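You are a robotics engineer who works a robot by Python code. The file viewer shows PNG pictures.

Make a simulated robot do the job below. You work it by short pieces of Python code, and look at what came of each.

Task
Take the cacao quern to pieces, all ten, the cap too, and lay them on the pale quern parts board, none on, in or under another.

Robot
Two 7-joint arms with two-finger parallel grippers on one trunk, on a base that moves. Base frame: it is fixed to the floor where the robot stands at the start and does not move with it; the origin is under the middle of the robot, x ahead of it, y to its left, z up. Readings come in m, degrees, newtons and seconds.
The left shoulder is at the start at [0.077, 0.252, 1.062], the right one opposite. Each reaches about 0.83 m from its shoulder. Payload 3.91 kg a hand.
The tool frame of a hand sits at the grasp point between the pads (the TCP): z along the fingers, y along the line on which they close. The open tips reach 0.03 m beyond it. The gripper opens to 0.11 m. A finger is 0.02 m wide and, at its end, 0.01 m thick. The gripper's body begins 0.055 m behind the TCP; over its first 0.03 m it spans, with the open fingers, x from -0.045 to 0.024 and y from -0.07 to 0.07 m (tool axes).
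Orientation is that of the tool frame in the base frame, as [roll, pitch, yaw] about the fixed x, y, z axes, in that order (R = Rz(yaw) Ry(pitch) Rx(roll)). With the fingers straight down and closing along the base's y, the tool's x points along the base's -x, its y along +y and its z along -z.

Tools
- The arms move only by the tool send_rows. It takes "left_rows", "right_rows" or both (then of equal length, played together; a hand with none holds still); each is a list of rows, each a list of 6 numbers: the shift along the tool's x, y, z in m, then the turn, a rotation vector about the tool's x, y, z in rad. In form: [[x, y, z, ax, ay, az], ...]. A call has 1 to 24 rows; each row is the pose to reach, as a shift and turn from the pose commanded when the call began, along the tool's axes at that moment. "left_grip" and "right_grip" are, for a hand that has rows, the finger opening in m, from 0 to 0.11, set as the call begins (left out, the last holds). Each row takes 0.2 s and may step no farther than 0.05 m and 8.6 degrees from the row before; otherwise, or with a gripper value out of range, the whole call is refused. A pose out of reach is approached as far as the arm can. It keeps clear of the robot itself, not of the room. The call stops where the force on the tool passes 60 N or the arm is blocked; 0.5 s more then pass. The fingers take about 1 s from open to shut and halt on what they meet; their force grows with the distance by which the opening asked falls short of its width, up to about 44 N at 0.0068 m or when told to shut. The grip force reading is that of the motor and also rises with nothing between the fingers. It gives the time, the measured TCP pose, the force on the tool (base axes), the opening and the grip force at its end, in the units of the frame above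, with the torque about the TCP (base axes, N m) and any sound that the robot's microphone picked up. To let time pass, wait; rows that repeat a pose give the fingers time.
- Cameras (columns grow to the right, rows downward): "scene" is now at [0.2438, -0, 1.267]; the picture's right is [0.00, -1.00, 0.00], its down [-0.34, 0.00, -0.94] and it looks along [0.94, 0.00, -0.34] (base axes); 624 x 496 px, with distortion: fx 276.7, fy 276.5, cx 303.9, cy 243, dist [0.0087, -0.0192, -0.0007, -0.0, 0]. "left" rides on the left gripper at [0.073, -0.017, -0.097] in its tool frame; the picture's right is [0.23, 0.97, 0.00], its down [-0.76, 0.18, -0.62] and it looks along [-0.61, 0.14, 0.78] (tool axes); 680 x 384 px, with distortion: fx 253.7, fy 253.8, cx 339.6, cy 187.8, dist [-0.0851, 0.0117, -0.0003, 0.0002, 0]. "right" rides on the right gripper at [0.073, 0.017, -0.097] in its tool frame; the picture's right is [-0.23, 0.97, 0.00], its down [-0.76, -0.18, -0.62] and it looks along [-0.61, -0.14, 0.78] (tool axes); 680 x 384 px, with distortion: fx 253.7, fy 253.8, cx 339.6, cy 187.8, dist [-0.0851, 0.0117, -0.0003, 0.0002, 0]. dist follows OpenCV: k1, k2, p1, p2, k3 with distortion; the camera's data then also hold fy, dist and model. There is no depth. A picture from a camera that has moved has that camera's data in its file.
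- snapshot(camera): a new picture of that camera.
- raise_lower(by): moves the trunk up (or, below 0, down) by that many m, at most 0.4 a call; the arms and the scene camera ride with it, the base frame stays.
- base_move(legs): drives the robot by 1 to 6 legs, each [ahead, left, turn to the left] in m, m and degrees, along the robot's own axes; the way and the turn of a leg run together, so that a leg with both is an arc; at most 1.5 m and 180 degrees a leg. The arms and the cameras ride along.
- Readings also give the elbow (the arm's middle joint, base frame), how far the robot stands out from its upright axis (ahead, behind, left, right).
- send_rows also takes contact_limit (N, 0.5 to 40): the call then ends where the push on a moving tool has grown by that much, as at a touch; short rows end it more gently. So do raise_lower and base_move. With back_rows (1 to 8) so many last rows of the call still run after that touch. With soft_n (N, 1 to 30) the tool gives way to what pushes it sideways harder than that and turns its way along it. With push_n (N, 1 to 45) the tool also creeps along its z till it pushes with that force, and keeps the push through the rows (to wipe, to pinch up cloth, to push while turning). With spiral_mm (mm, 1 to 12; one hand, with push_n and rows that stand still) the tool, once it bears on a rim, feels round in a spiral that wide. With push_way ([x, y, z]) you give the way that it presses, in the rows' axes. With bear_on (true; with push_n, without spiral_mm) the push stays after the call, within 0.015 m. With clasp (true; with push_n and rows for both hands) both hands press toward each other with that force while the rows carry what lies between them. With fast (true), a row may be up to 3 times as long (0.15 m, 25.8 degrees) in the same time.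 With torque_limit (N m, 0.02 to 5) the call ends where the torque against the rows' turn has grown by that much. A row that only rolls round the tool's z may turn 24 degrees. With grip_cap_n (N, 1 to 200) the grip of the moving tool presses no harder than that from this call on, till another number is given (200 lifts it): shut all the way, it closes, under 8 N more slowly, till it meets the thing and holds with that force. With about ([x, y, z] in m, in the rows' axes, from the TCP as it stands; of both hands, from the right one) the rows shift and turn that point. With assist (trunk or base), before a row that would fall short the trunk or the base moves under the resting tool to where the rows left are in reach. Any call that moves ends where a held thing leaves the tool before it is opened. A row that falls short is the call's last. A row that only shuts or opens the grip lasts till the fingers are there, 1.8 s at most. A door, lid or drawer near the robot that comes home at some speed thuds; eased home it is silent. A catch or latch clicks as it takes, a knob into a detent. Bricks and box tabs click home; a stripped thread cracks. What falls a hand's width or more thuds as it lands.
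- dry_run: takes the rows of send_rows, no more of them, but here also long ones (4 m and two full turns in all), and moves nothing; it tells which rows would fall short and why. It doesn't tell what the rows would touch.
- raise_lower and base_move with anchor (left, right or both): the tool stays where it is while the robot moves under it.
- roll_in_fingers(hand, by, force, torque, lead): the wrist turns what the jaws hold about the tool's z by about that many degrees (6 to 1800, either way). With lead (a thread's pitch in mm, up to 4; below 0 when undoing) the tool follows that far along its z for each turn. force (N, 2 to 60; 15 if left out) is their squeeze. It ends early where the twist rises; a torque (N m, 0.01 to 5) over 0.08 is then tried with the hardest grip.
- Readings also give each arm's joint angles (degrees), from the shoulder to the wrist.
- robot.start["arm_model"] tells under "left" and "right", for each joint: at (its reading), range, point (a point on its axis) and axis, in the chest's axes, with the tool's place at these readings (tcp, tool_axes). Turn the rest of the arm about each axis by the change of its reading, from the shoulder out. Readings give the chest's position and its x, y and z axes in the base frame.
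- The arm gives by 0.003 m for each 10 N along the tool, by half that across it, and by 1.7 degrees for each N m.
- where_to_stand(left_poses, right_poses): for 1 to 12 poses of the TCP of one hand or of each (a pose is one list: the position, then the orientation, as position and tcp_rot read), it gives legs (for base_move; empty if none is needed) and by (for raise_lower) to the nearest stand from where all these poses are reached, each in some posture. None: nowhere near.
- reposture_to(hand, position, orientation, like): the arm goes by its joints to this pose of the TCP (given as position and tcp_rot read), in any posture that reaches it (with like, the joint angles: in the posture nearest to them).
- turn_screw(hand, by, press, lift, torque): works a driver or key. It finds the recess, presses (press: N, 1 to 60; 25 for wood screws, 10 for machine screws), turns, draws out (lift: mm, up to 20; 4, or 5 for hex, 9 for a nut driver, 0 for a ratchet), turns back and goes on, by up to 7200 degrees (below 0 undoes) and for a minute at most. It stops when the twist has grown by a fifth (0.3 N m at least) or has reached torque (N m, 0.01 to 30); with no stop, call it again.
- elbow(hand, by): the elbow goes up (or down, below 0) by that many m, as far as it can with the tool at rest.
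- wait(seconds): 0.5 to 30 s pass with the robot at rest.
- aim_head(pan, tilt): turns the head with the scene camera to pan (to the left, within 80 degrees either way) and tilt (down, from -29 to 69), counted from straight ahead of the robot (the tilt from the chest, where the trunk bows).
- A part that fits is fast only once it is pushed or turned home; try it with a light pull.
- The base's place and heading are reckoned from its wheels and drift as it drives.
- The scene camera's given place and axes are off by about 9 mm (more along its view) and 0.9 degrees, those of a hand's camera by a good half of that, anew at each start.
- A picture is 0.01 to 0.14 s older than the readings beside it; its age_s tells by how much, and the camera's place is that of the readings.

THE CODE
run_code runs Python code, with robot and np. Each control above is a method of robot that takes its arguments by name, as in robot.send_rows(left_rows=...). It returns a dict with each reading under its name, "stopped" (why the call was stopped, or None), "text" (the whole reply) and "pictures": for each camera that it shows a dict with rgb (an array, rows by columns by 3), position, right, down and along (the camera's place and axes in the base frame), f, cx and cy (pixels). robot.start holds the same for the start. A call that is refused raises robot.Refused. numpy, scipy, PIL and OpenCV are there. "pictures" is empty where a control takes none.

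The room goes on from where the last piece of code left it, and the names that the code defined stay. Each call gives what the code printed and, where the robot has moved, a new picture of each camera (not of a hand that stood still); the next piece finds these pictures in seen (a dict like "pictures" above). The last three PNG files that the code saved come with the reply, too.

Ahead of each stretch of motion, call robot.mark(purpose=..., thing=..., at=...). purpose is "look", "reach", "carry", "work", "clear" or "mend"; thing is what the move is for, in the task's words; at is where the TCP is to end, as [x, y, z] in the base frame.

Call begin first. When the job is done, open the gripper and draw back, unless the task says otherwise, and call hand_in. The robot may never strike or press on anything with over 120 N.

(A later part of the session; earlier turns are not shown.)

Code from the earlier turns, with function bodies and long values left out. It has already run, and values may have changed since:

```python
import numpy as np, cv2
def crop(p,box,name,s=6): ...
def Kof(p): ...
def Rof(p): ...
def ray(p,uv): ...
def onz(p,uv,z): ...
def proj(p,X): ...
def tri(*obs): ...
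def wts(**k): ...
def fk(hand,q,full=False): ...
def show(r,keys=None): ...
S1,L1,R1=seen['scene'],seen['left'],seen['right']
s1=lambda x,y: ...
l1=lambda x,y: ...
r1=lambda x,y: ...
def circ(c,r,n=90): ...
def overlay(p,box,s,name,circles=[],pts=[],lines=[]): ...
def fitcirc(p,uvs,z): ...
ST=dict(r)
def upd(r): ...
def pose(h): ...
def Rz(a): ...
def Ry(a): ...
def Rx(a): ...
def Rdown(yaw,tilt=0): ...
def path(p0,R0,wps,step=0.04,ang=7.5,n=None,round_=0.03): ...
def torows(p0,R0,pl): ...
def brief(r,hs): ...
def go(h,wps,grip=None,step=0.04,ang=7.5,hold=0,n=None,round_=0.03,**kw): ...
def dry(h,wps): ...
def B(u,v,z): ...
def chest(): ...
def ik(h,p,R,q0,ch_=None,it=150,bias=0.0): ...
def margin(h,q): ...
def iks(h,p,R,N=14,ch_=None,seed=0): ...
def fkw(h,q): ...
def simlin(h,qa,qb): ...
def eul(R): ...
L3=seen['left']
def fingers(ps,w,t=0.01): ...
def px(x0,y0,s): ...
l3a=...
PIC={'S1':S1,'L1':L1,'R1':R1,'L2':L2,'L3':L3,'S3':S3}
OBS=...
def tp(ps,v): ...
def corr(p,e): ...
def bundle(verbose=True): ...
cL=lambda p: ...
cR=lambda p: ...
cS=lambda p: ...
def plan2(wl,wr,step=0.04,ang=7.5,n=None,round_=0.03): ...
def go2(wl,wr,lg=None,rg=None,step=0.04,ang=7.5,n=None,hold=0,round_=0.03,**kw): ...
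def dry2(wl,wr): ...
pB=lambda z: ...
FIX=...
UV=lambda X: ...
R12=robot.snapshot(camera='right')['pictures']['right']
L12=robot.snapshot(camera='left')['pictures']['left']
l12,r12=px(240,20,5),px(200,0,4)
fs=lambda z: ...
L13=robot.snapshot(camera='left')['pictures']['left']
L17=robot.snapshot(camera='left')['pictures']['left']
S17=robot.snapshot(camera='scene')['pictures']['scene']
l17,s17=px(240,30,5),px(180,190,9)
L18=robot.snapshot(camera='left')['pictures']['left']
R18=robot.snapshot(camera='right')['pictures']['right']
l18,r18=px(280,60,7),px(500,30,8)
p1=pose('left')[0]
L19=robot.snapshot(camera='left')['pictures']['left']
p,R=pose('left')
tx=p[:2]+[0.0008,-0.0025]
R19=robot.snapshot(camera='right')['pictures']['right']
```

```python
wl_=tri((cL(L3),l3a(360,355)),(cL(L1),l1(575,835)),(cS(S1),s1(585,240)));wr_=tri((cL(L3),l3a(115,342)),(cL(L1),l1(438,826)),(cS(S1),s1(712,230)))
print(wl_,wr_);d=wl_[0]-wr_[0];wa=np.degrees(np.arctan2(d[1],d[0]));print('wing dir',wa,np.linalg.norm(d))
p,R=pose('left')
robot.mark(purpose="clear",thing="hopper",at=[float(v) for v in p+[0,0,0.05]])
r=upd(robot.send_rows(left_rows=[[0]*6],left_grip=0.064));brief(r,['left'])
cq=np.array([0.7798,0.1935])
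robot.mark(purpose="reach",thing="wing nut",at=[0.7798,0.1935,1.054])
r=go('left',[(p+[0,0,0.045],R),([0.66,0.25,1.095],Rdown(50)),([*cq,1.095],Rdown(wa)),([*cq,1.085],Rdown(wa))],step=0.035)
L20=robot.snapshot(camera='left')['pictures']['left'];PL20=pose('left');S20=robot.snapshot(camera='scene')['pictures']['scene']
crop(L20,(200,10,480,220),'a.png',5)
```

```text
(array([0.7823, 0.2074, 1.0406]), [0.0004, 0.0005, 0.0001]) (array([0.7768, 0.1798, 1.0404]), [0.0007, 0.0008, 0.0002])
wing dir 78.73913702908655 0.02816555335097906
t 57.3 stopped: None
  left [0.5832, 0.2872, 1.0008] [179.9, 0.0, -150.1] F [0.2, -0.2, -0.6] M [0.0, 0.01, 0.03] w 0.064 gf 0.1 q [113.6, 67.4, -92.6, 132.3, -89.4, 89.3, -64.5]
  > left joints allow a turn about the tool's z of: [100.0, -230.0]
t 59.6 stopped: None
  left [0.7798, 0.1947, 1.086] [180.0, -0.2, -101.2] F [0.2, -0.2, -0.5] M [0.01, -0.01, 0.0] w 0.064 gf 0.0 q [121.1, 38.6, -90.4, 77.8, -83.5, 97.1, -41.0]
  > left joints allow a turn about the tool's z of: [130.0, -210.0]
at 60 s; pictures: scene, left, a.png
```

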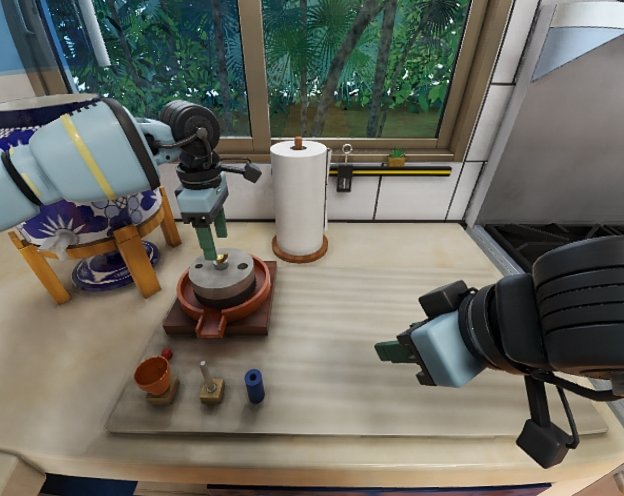

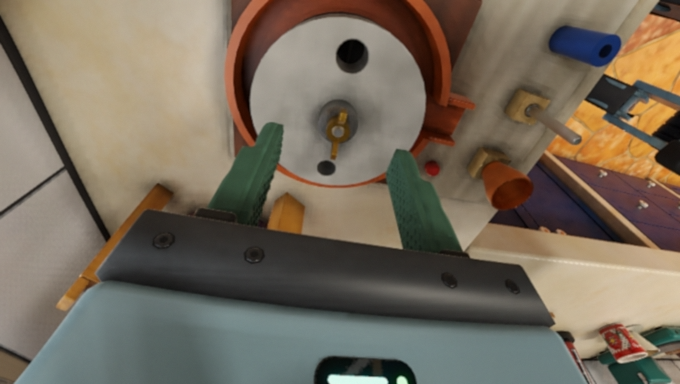

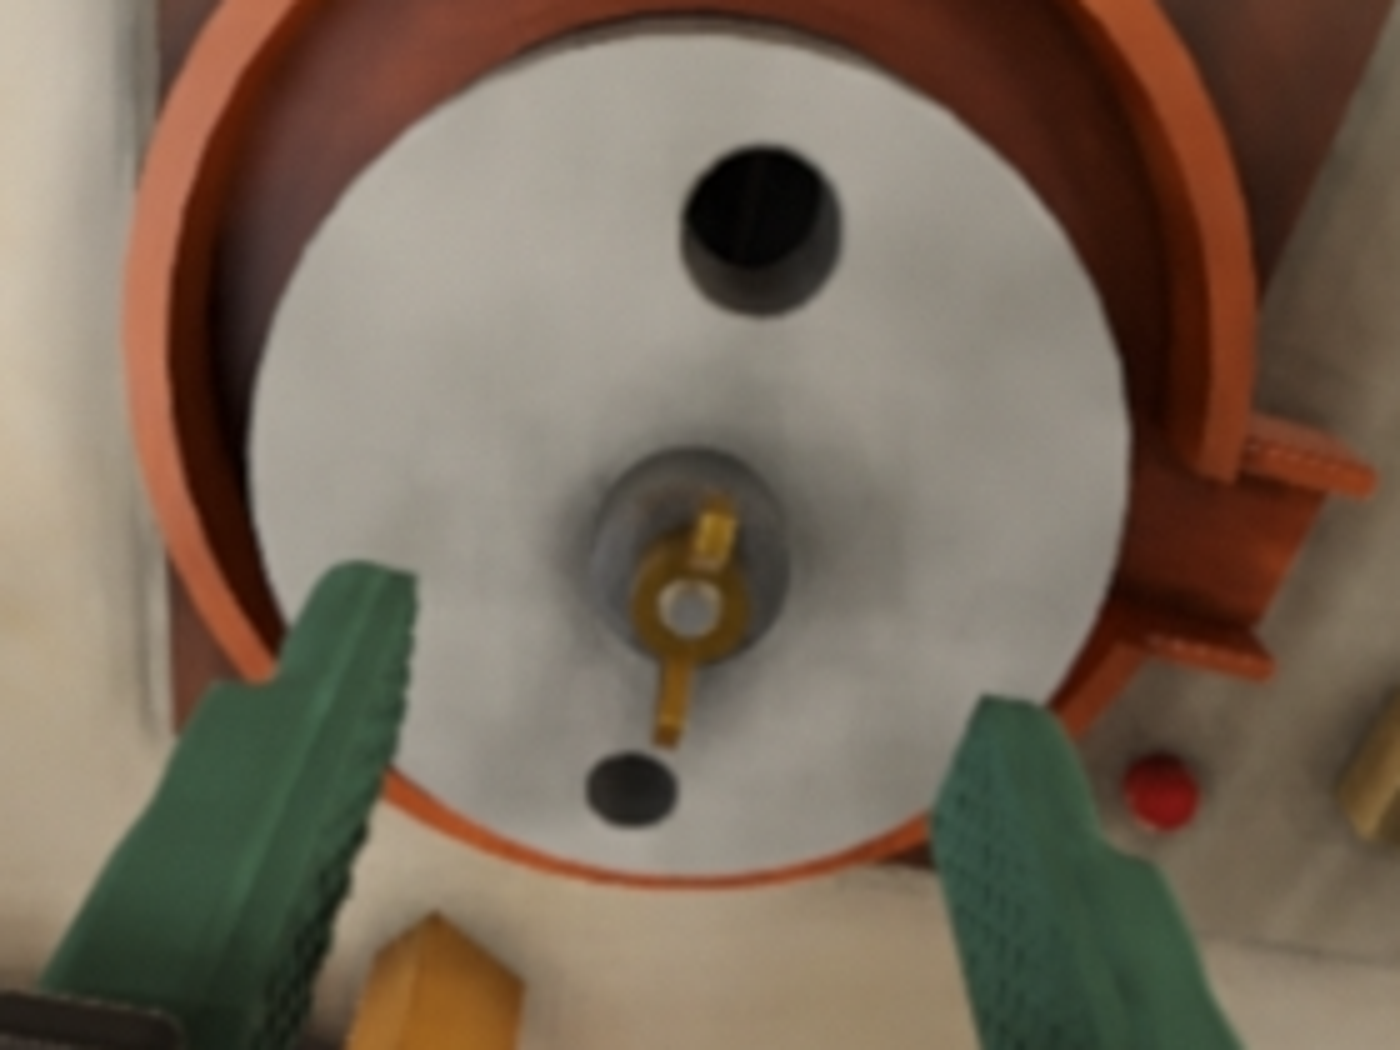

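```python
l20=px(200,10,5);l13=px(240,40,5)
PIC.update(L12=L12,L13=L13,L17=L17,L18=L18,L20=L20,R18=R18,S17=S17)
OBS['nut'].update(L12=l12(619,693),L13=l13(678,698),L20=l20(689,608),S17=s17(358,602))
OBS['rhole'].update(L20=l20(632,790),S17=s17(171,686))
OBS['fhole']={'L17':l17(487,338),'S17':s17(565,688),'L20':l20(763,233)}
OBS['pFL'].update(L12=l12(1155,570));OBS['pBL'].update(L12=l12(500,925),L17=l17(510,835));OBS['pBR'].update(L17=l17(-3,305))
OBS['holeA'].update(L18=l18(420,291),R18=r18(523,356))
OBS['rimR'].update(L20=l20(1216,478),L12=l12(965,197))
OBS['wingL']={'L3':l3a(360,355),'L20':l20(667,738),'L1':l1(575,835)}
FIX.append(('L20',tp(PL20,(0.0095,-0.032,0.0295)),l20(415,575),1.5));FIX.append(('L20',tp(PL20,(0.0095,0.032,0.0295)),l20(985,697),1.5))
del OBS['cap7']
W=bundle()
cq=W['nut'][:2].copy();zn=W['nut'][2]
MM=[((*cq,1.0076),0.065),((*cq,1.0076),0.0135),((*cq,1.0195),0.0135),((*cq,1.0195),0.0075),((*cq,zn),0.0075),((*cq,0.973),0.0955),((*cq,0.973),0.0885)]
overlay(cL(L20),(200,10,480,220),5,'a.png',MM,[],fingers(PL20,0.064))
overlay(cL(L18),(20,190,160,290),8,'b.png',MM)
overlay(cR(R12),(110,140,200,210),12,'c.png',MM[1:5])
```

```text
rms 0.703895619622613
S [ 1.1  3.9 -2.7] [-0.09 -0.08 -0.14]
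L [ 0.3 -0.9 -1.7] [-0.42  0.15  0.01]
R [4.4 2.3 3.9] [-0.08  0.1  -0.12]
nut [0.7806 0.1944 1.0316] [0.5 0.4 0.9]
captop [0.79   0.2406 1.0796] [0.8 0.5 1.2]
hop [0.7717 0.153  1.0557] [0.7 0.6 1.1]
pFL [0.7018 0.3091 0.9416] [0.7 0.7 1.2]
pFR [0.6672 0.1149 0.9407] [0.8 0.7 1.3]
pBL [0.8951 0.2749 0.9407] [1.2 0.9 1.8]
pBR [0.8585 0.08   0.9422] [1.2 0.8 1.8]
holeA [0.5838 0.2866 0.9332] [0.6 0.6 1. ]
holeB [0.5694 0.2082 0.9323] [0.6 0.6 0.9]
stub [0.5571 0.1396 0.9247] [0.6 0.6 0.9]
rimL [0.6956 0.2277 0.9732] [0.8 0.6 1.2]
rimR [0.6895 0.1941 0.9731] [0.5 0.5 1. ]
rhole [0.7887 0.2408 1.0062] [0.6 0.7 1.3]
foot7 [0.5703 0.2074 0.9613] [0.6 0.6 0.9]
fhole [0.7724 0.1523 1.0071] [0.6 0.6 1.7]
wingL [0.7829 0.2089 1.0404] [0.5 0.5 1. ]
at 60 s; pictures: a.png, b.png, c.png
```

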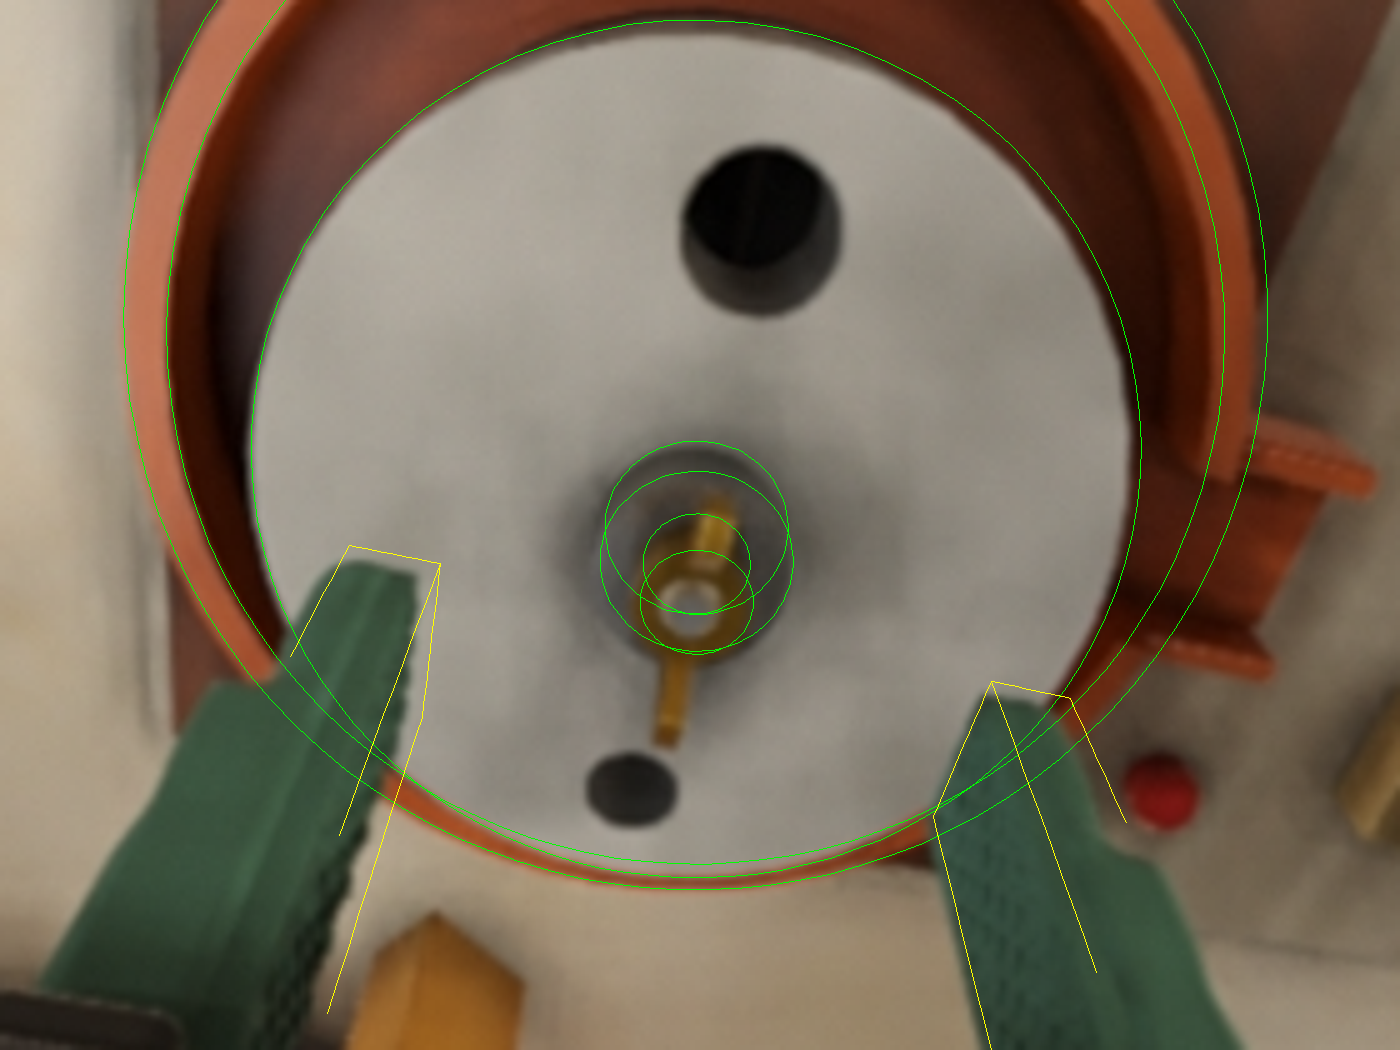

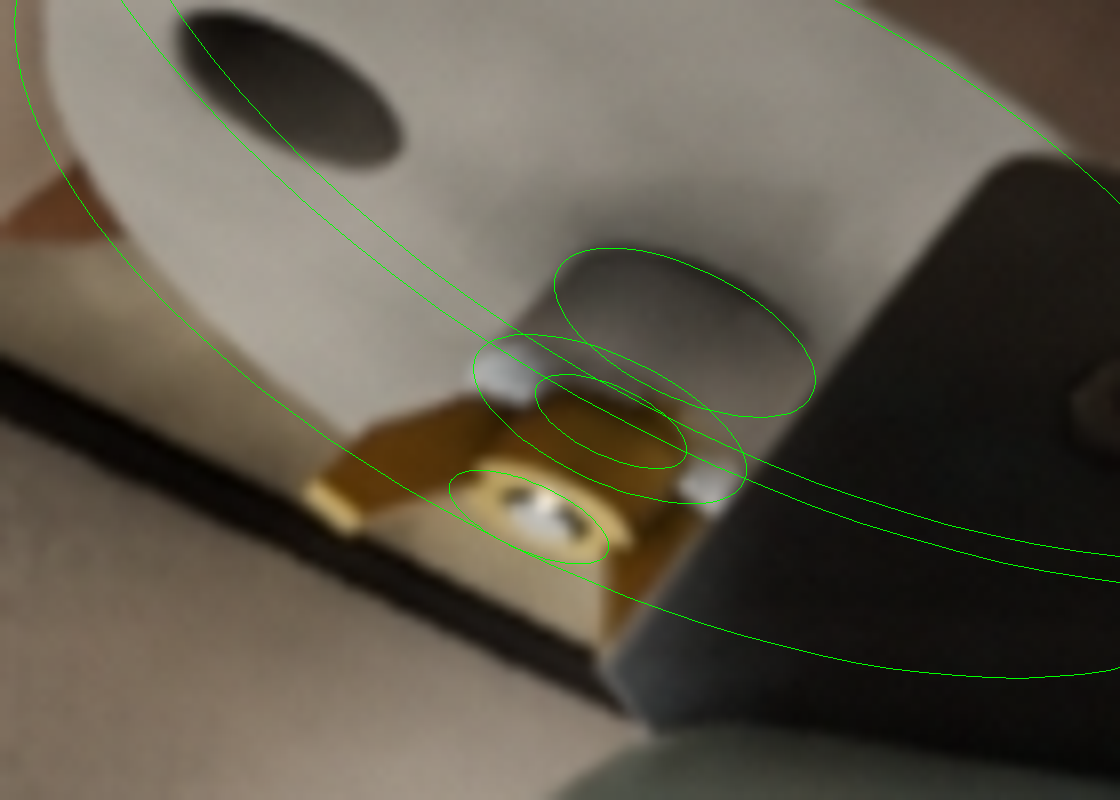

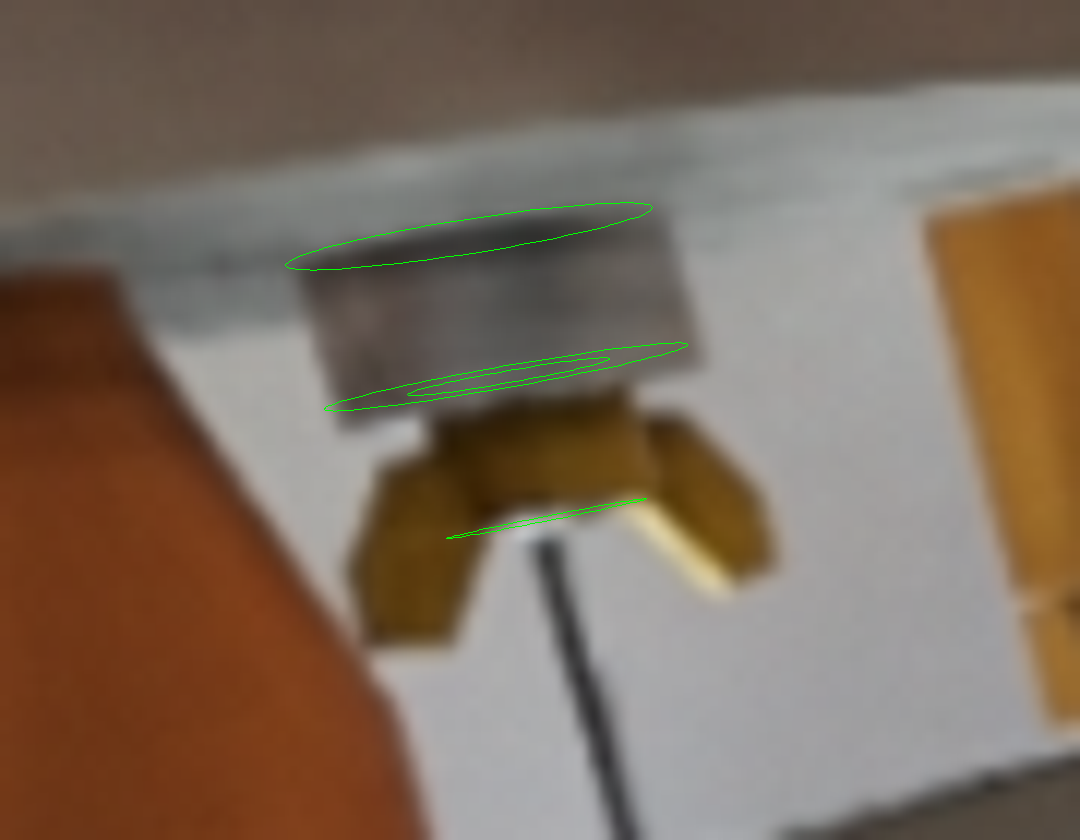

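```python
cn=np.array([0.7809,0.1946])
r=go('left',[([*cn,1.066],Rdown(wa)),([*cn,1.0535],Rdown(wa))],grip=0.036,step=0.012)
p,R=pose('left');print('err',p-[*cn,1.0535])
r=go('left',[([*cn,1.053],Rdown(wa))],grip=0.0,grip_cap_n=200,hold=3)
L21=robot.snapshot(camera='left')['pictures']['left'];crop(L21,(280,90,400,210),'a.png',7)
```

```text
t 60.7 stopped: None
  left [0.7824, 0.1951, 1.0543] [179.9, 0.3, -100.9] F [0.0, -0.3, -0.5] M [0.02, -0.01, -0.01] w 0.0493 gf 0.0 q [118.2, 38.9, -91.3, 78.6, -85.4, 94.4, -40.7]
  > left joints allow a turn about the tool's z of: [130.0, -210.0]
err [0.0015 0.0005 0.0008]
t 61.6 stopped: None
  left [0.7806, 0.1947, 1.0527] [-179.7, -0.2, -101.4] F [-1.6, 0.8, 2.4] M [-0.06, -0.03, 0.05] w 0.0148 gf 44.5 q [118.1, 39.4, -91.1, 79.6, -85.5, 93.8, -40.6]
  > left joints allow a turn about the tool's z of: [130.0, -210.0]
at 62 s; pictures: scene, left, a.png
```

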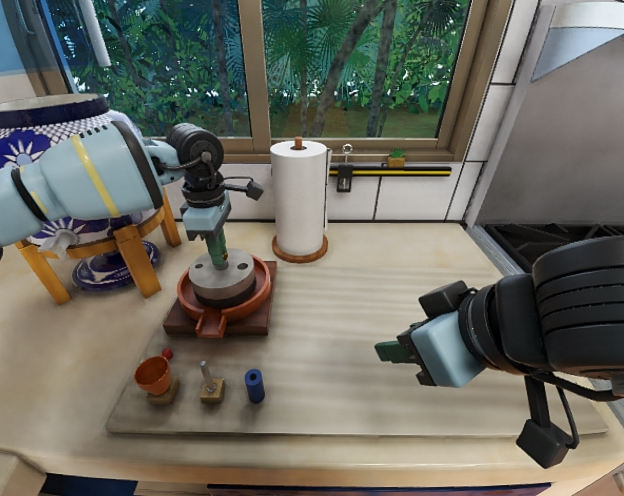

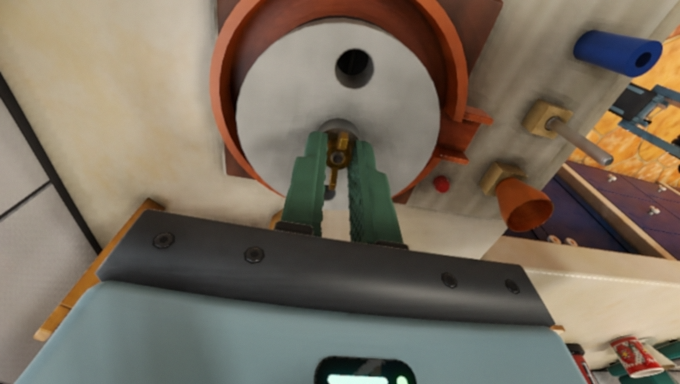

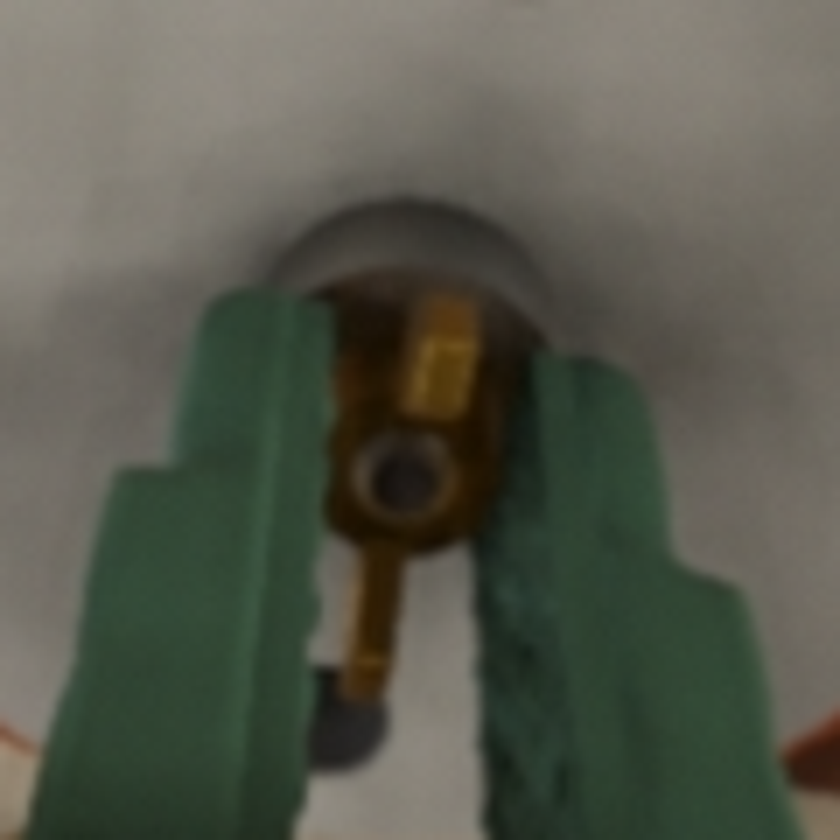

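```python
def roll(h,deg,rise=0.0,step=22.5,grip=None,pre=0,post=0,**kw):
    n=int(np.ceil(abs(deg)/step-1e-9))
    rows=[[0.]*6]*pre+[[0,0,-rise*k/n,0,0,float(-np.radians(deg)*k/n)] for k in range(1,n+1)]
    rows+=[rows[-1]]*post
    a={h+'_rows':rows}
    if grip is not None:a[h+'_grip']=grip
    r=upd(robot.send_rows(**a,**kw));brief(r,[h]);return r
robot.mark(purpose="work",thing="wing nut",at=[0.7806,0.1947,1.054])
r=roll('left',180,rise=0.0008,step=15,torque_limit=1.2,post=2)
L22=robot.snapshot(camera='left')['pictures']['left'];PL22=pose('left');crop(L22,(280,90,400,210),'a.png',7)
crop(robot.snapshot(camera='right')['pictures']['right'],(420,160,490,220),'b.png',13)
```

```text
t 64.5 stopped: None
  left [0.7812, 0.194, 1.0551] [179.9, -0.1, 78.5] F [-2.7, 2.4, 5.0] M [0.16, 0.01, -0.02] w 0.0148 gf 43.5 q [120.9, 38.9, -96.3, 79.0, -82.6, 91.4, 138.8]
  > left joints allow a turn about the tool's z of: [310.0, -30.0]
at 65 s; pictures: scene, left, a.png, b.png
```

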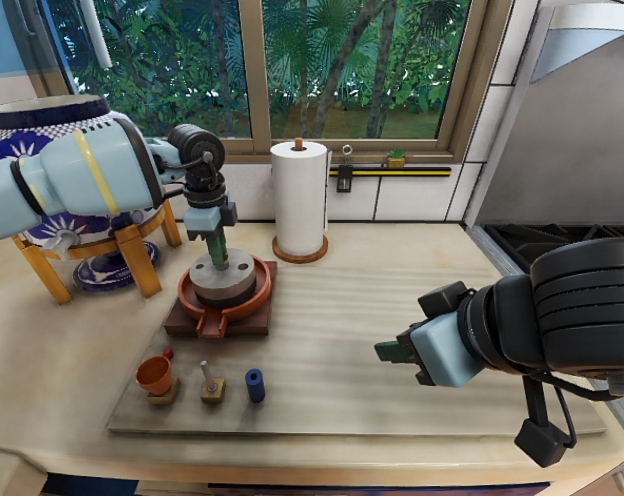

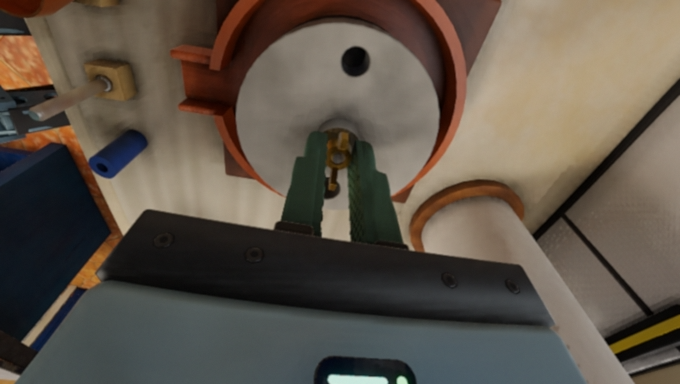

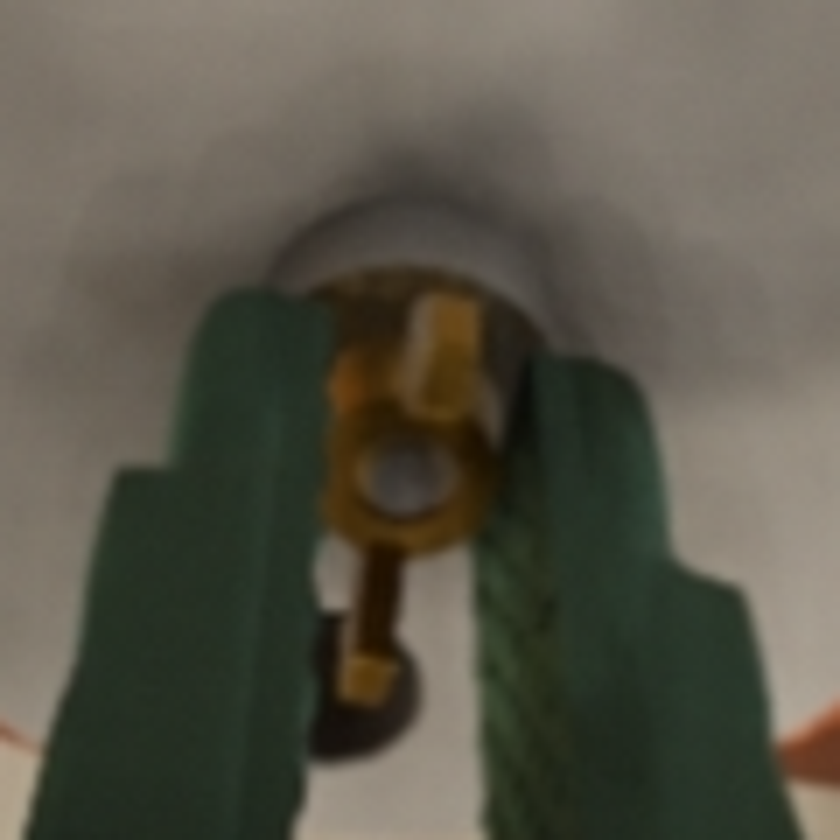

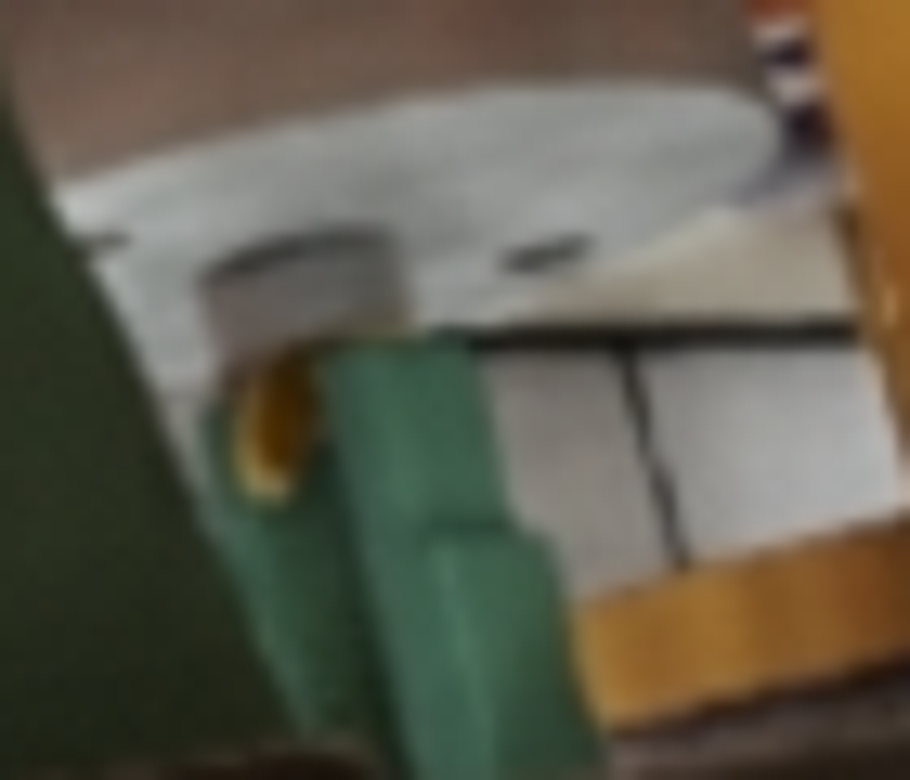

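```python
r=roll('left',-180,rise=0.0012,grip=0.044,pre=2)
L23=robot.snapshot(camera='left')['pictures']['left'];PL23=pose('left');crop(L23,(280,90,400,210),'a.png',7)
crop(robot.snapshot(camera='right')['pictures']['right'],(420,160,490,220),'b.png',13)
r=upd(robot.send_rows(left_rows=[[0]*6],left_grip=0.0));brief(r,['left'])
r=roll('left',180,rise=0.0015,post=2)
L24=robot.snapshot(camera='left')['pictures']['left'];PL24=pose('left');crop(L24,(280,90,400,210),'c.png',7)
```

```text
t 68.0 stopped: None
  left [0.7811, 0.194, 1.0544] [-179.8, -0.3, -101.7] F [0.5, 0.0, -0.3] M [0.02, -0.01, 0.0] w 0.0437 gf 0.1 q [117.6, 39.2, -90.9, 79.1, -85.6, 93.8, -41.1]
  > left joints allow a turn about the tool's z of: [130.0, -210.0]
t 68.8 stopped: None
  left [0.7805, 0.1946, 1.0542] [-179.9, -0.2, -101.3] F [-2.1, 0.0, 0.6] M [0.03, 0.04, -0.01] w 0.0148 gf 43.8 q [117.6, 39.2, -90.9, 79.1, -85.6, 93.8, -40.6]
  > left joints allow a turn about the tool's z of: [130.0, -210.0]
t 70.9 stopped: None
  left [0.7807, 0.1951, 1.0557] [179.8, -0.1, 78.8] F [-2.8, 3.8, 0.7] M [0.14, -0.03, 0.07] w 0.0148 gf 44.6 q [120.0, 38.9, -95.6, 78.9, -83.2, 91.6, 139.2]
  > left joints allow a turn about the tool's z of: [310.0, -30.0]
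at 71 s; pictures: scene, a.png, b.png, c.png
```

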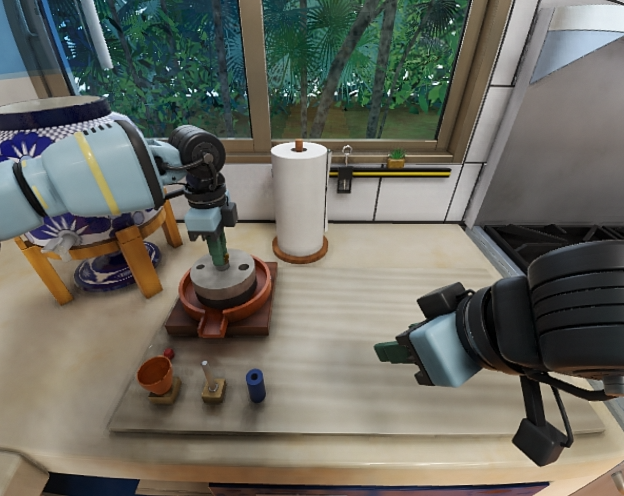

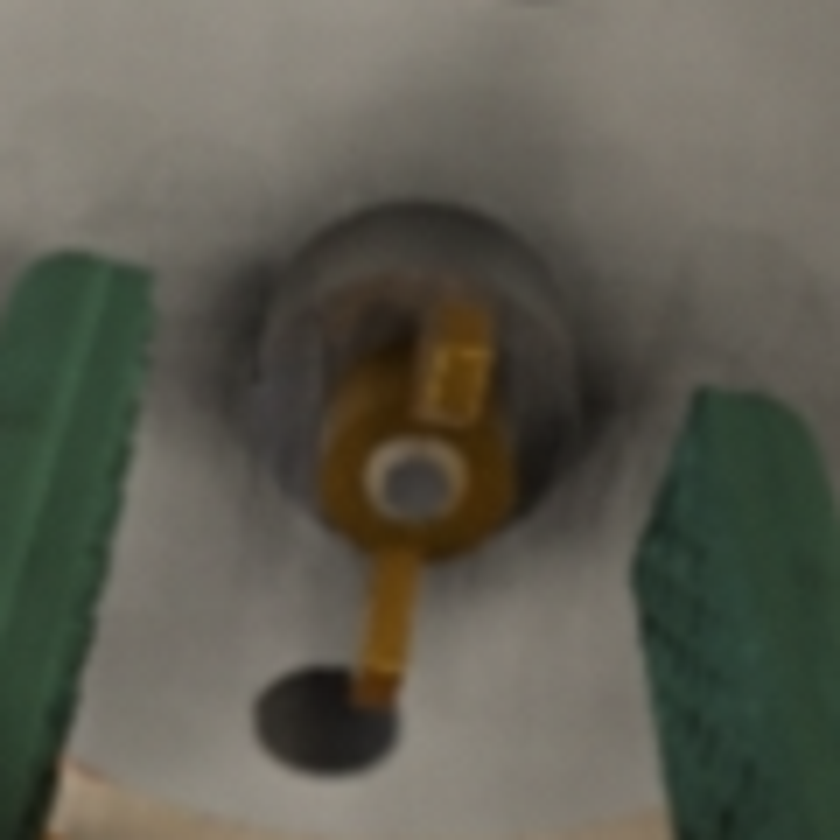

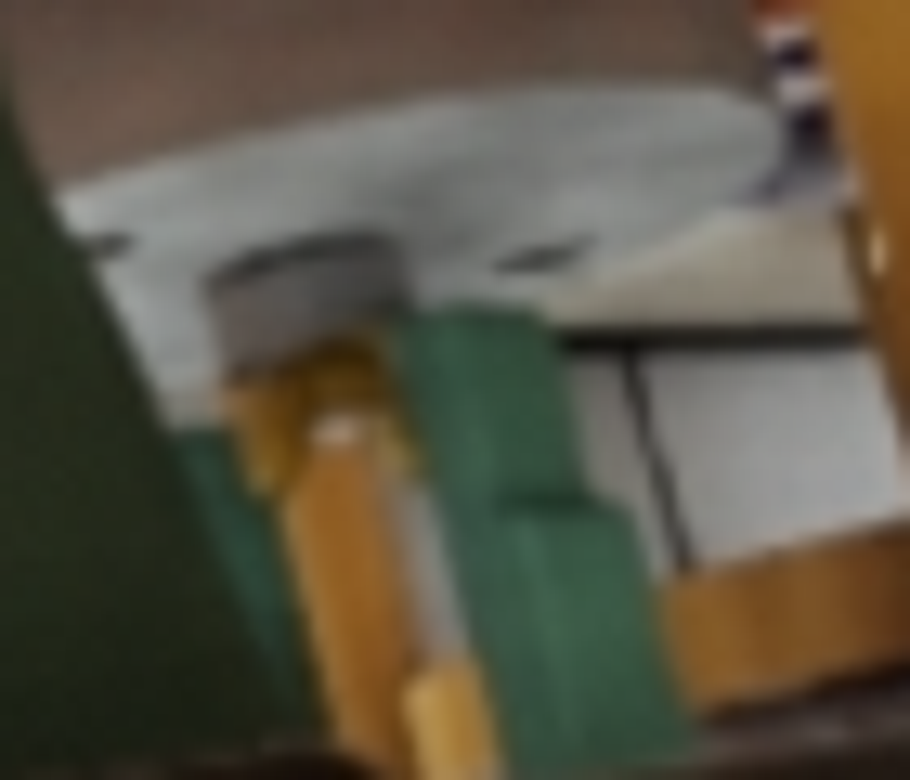

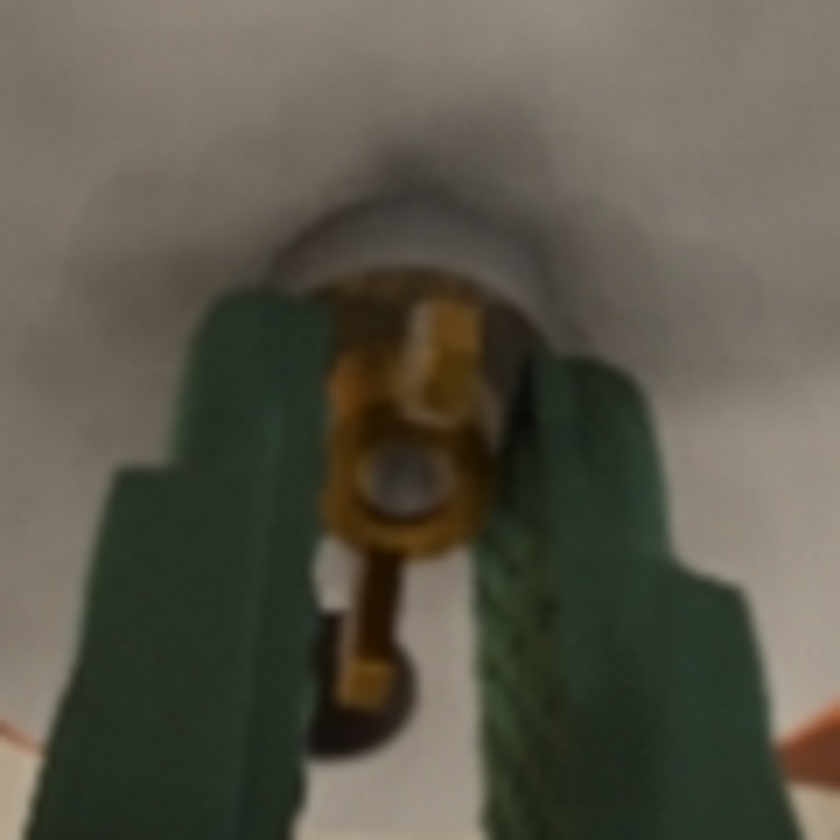

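```python
LOG=[]
def stroke(rise=0.0009,back_rise=0.0,pic=None):
    r=roll('left',-180,rise=back_rise,grip=0.044,pre=2)
    if pic:
        Lx=robot.snapshot(camera='left')['pictures']['left'];crop(Lx,(295,110,385,200),pic,10);LOG.append((Lx,pose('left'),robot.snapshot(camera='right')['pictures']['right']))
    r=upd(robot.send_rows(left_rows=[[0]*6],left_grip=0.0));f0=r['left_force'][2];z0=r['left_position'][2]
    r=roll('left',180,rise=rise,post=2)
    print('== dz %.4f dF %.1f'%(r['left_position'][2]-z0,r['left_force'][2]-f0));return r
r=stroke(0.0009,-0.0003,'a.png')
r=stroke(0.0009,0.0,'b.png')
crop(LOG[-1][2],(420,160,490,220),'c.png',13)
```

```text
t 74.0 stopped: None
  left [0.7804, 0.1922, 1.055] [-179.9, -0.1, -101.8] F [-0.8, 1.0, 0.2] M [-0.01, 0.0, -0.02] w 0.0437 gf 0.1 q [117.4, 38.9, -90.7, 78.8, -85.7, 94.1, -41.2]
  > left joints allow a turn about the tool's z of: [130.0, -210.0]
t 76.9 stopped: None
  left [0.7811, 0.1956, 1.0558] [179.9, 0.0, 78.8] F [-1.3, 7.3, -0.4] M [0.19, -0.06, -0.02] w 0.0148 gf 44.2 q [119.3, 39.0, -94.9, 78.8, -83.6, 91.9, 138.9]
  > left joints allow a turn about the tool's z of: [310.0, -30.0]
== dz 0.0014 dF -0.1
t 80.5 stopped: None
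  left [0.781, 0.1924, 1.056] [-179.8, -0.1, -101.6] F [1.1, -0.6, -0.9] M [0.01, 0.01, 0.01] w 0.0437 gf 0.1 q [116.2, 38.8, -89.8, 78.6, -86.6, 94.3, -41.1]
  > left joints allow a turn about the tool's z of: [130.0, -210.0]
t 83.4 stopped: None
  left [0.7792, 0.1953, 1.0562] [179.9, -0.3, 78.8] F [-1.4, 4.7, -0.2] M [0.07, -0.09, -0.03] w 0.0147 gf 44.1 q [120.2, 39.0, -95.3, 79.0, -83.2, 92.1, 139.1]
  > left joints allow a turn about the tool's z of: [310.0, -30.0]
== dz 0.0015 dF 0.1
at 83 s; pictures: scene, a.png, b.png, c.png
```

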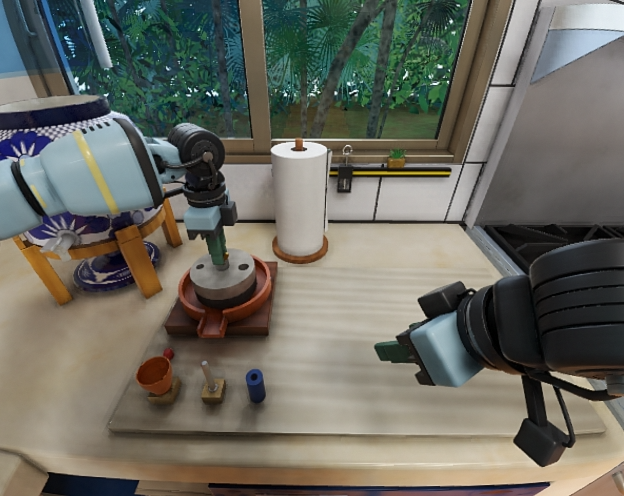

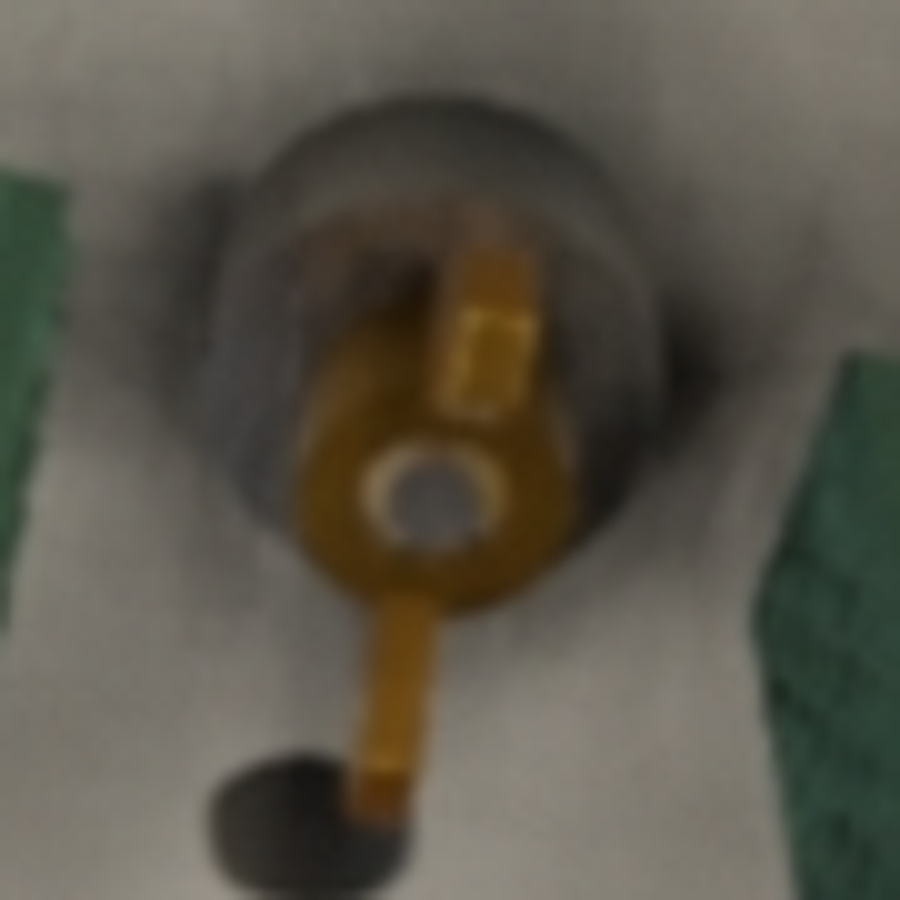

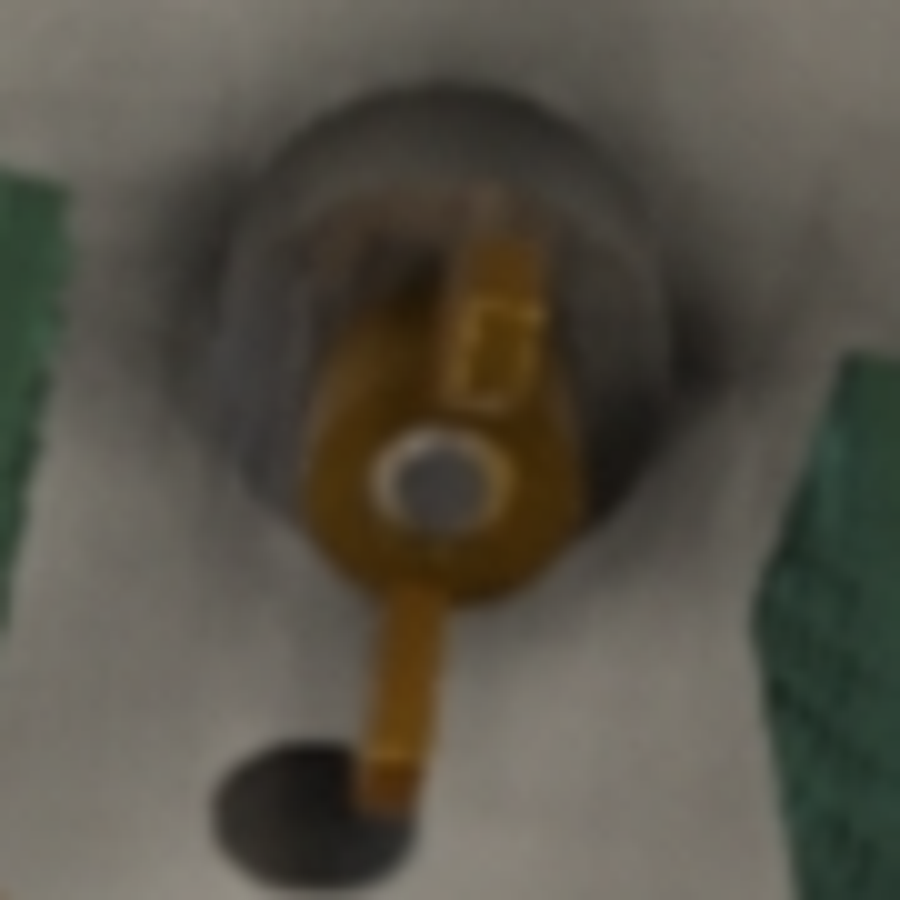

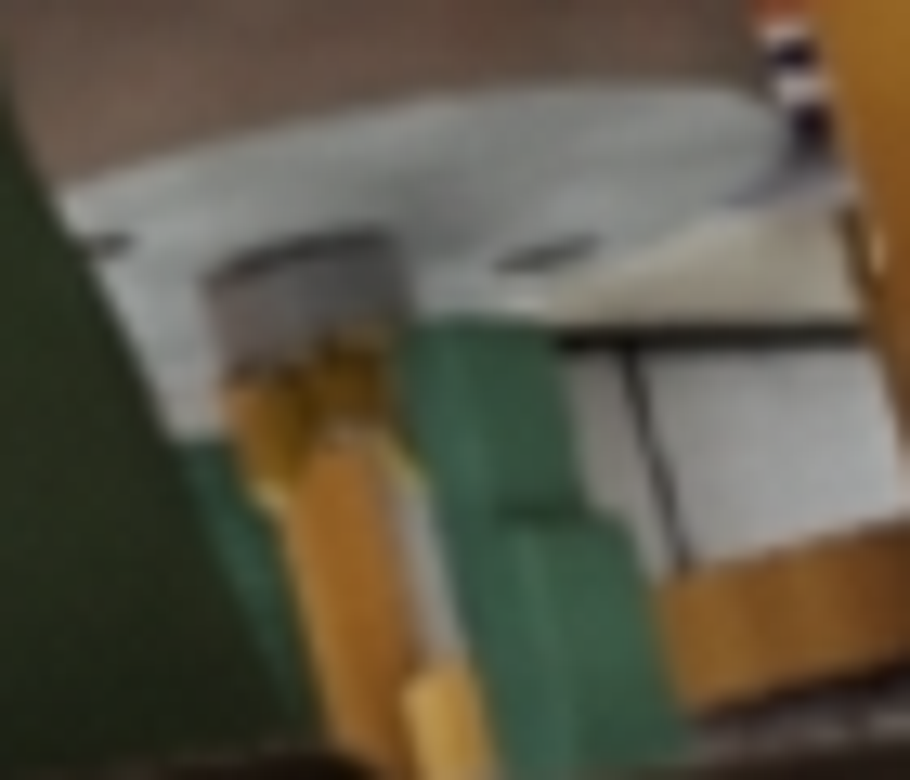

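```python
AX=np.array([0.7806,0.1946]);NS=4
def stroke2(pull=0.002):
    global NS
    p,R=pose('left');zt=1.0530+0.000625*NS
    # open and wind back, re-centring on the axis
    fz=ST['left_force'];cmd=p-np.array([fz[0]*0.00015,fz[1]*0.00015,fz[2]*0.0003])
    d=R.T@(np.array([AX[0],AX[1]+0.0008,zt])-cmd)
    rows=[[0.]*6]*2+[[*map(float,d*k/8),0,0,float(np.pi*k/8)] for k in range(1,9)]
    r=upd(robot.send_rows(left_rows=rows,left_grip=0.044));po=r['left_position']
    Lx=robot.snapshot(camera='left')['pictures']['left'];LOG.append((Lx,pose('left'),None))
    r=upd(robot.send_rows(left_rows=[[0]*6],left_grip=0.0));f0=r['left_force'];z0=r['left_position'][2];w0=r['left_grip_width']
    rows=[[0,0,-(0.000625+pull)*k/8,0,0,float(-np.pi*k/8)] for k in range(1,9)];rows+=[rows[-1]]
    r=upd(robot.send_rows(left_rows=rows,left_grip=0.0));NS+=1
    print(NS,'t',r['time_s'],'open',po,'shut z',z0,f0,w0,'| end',r['left_position'],r['left_tcp_rot'],r['left_force'],r['left_moment'],r['stopped'],[l for l in r['text'].split('\n') if 'heard' in l])
    return r
r=stroke2(0.0025)
crop(LOG[-1][0],(295,110,385,200),'a.png',10)
crop(robot.snapshot(camera='right')['pictures']['right'],(420,160,490,220),'b.png',13)
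crop(robot.snapshot(camera='left')['pictures']['left'],(295,110,385,200),'c.png',10)
```

```text
5 t 89.9 open [0.7808, 0.1939, 1.0561] shut z 1.0563 [-3.3, 1.0, -0.4] 0.0147 | end [0.7808, 0.1946, 1.0565] [-180.0, 0.3, 78.3] [-4.5, 0.2, -4.4] [-0.03, 0.14, -0.05] None []
at 90 s; pictures: scene, a.png, b.png, c.png
```

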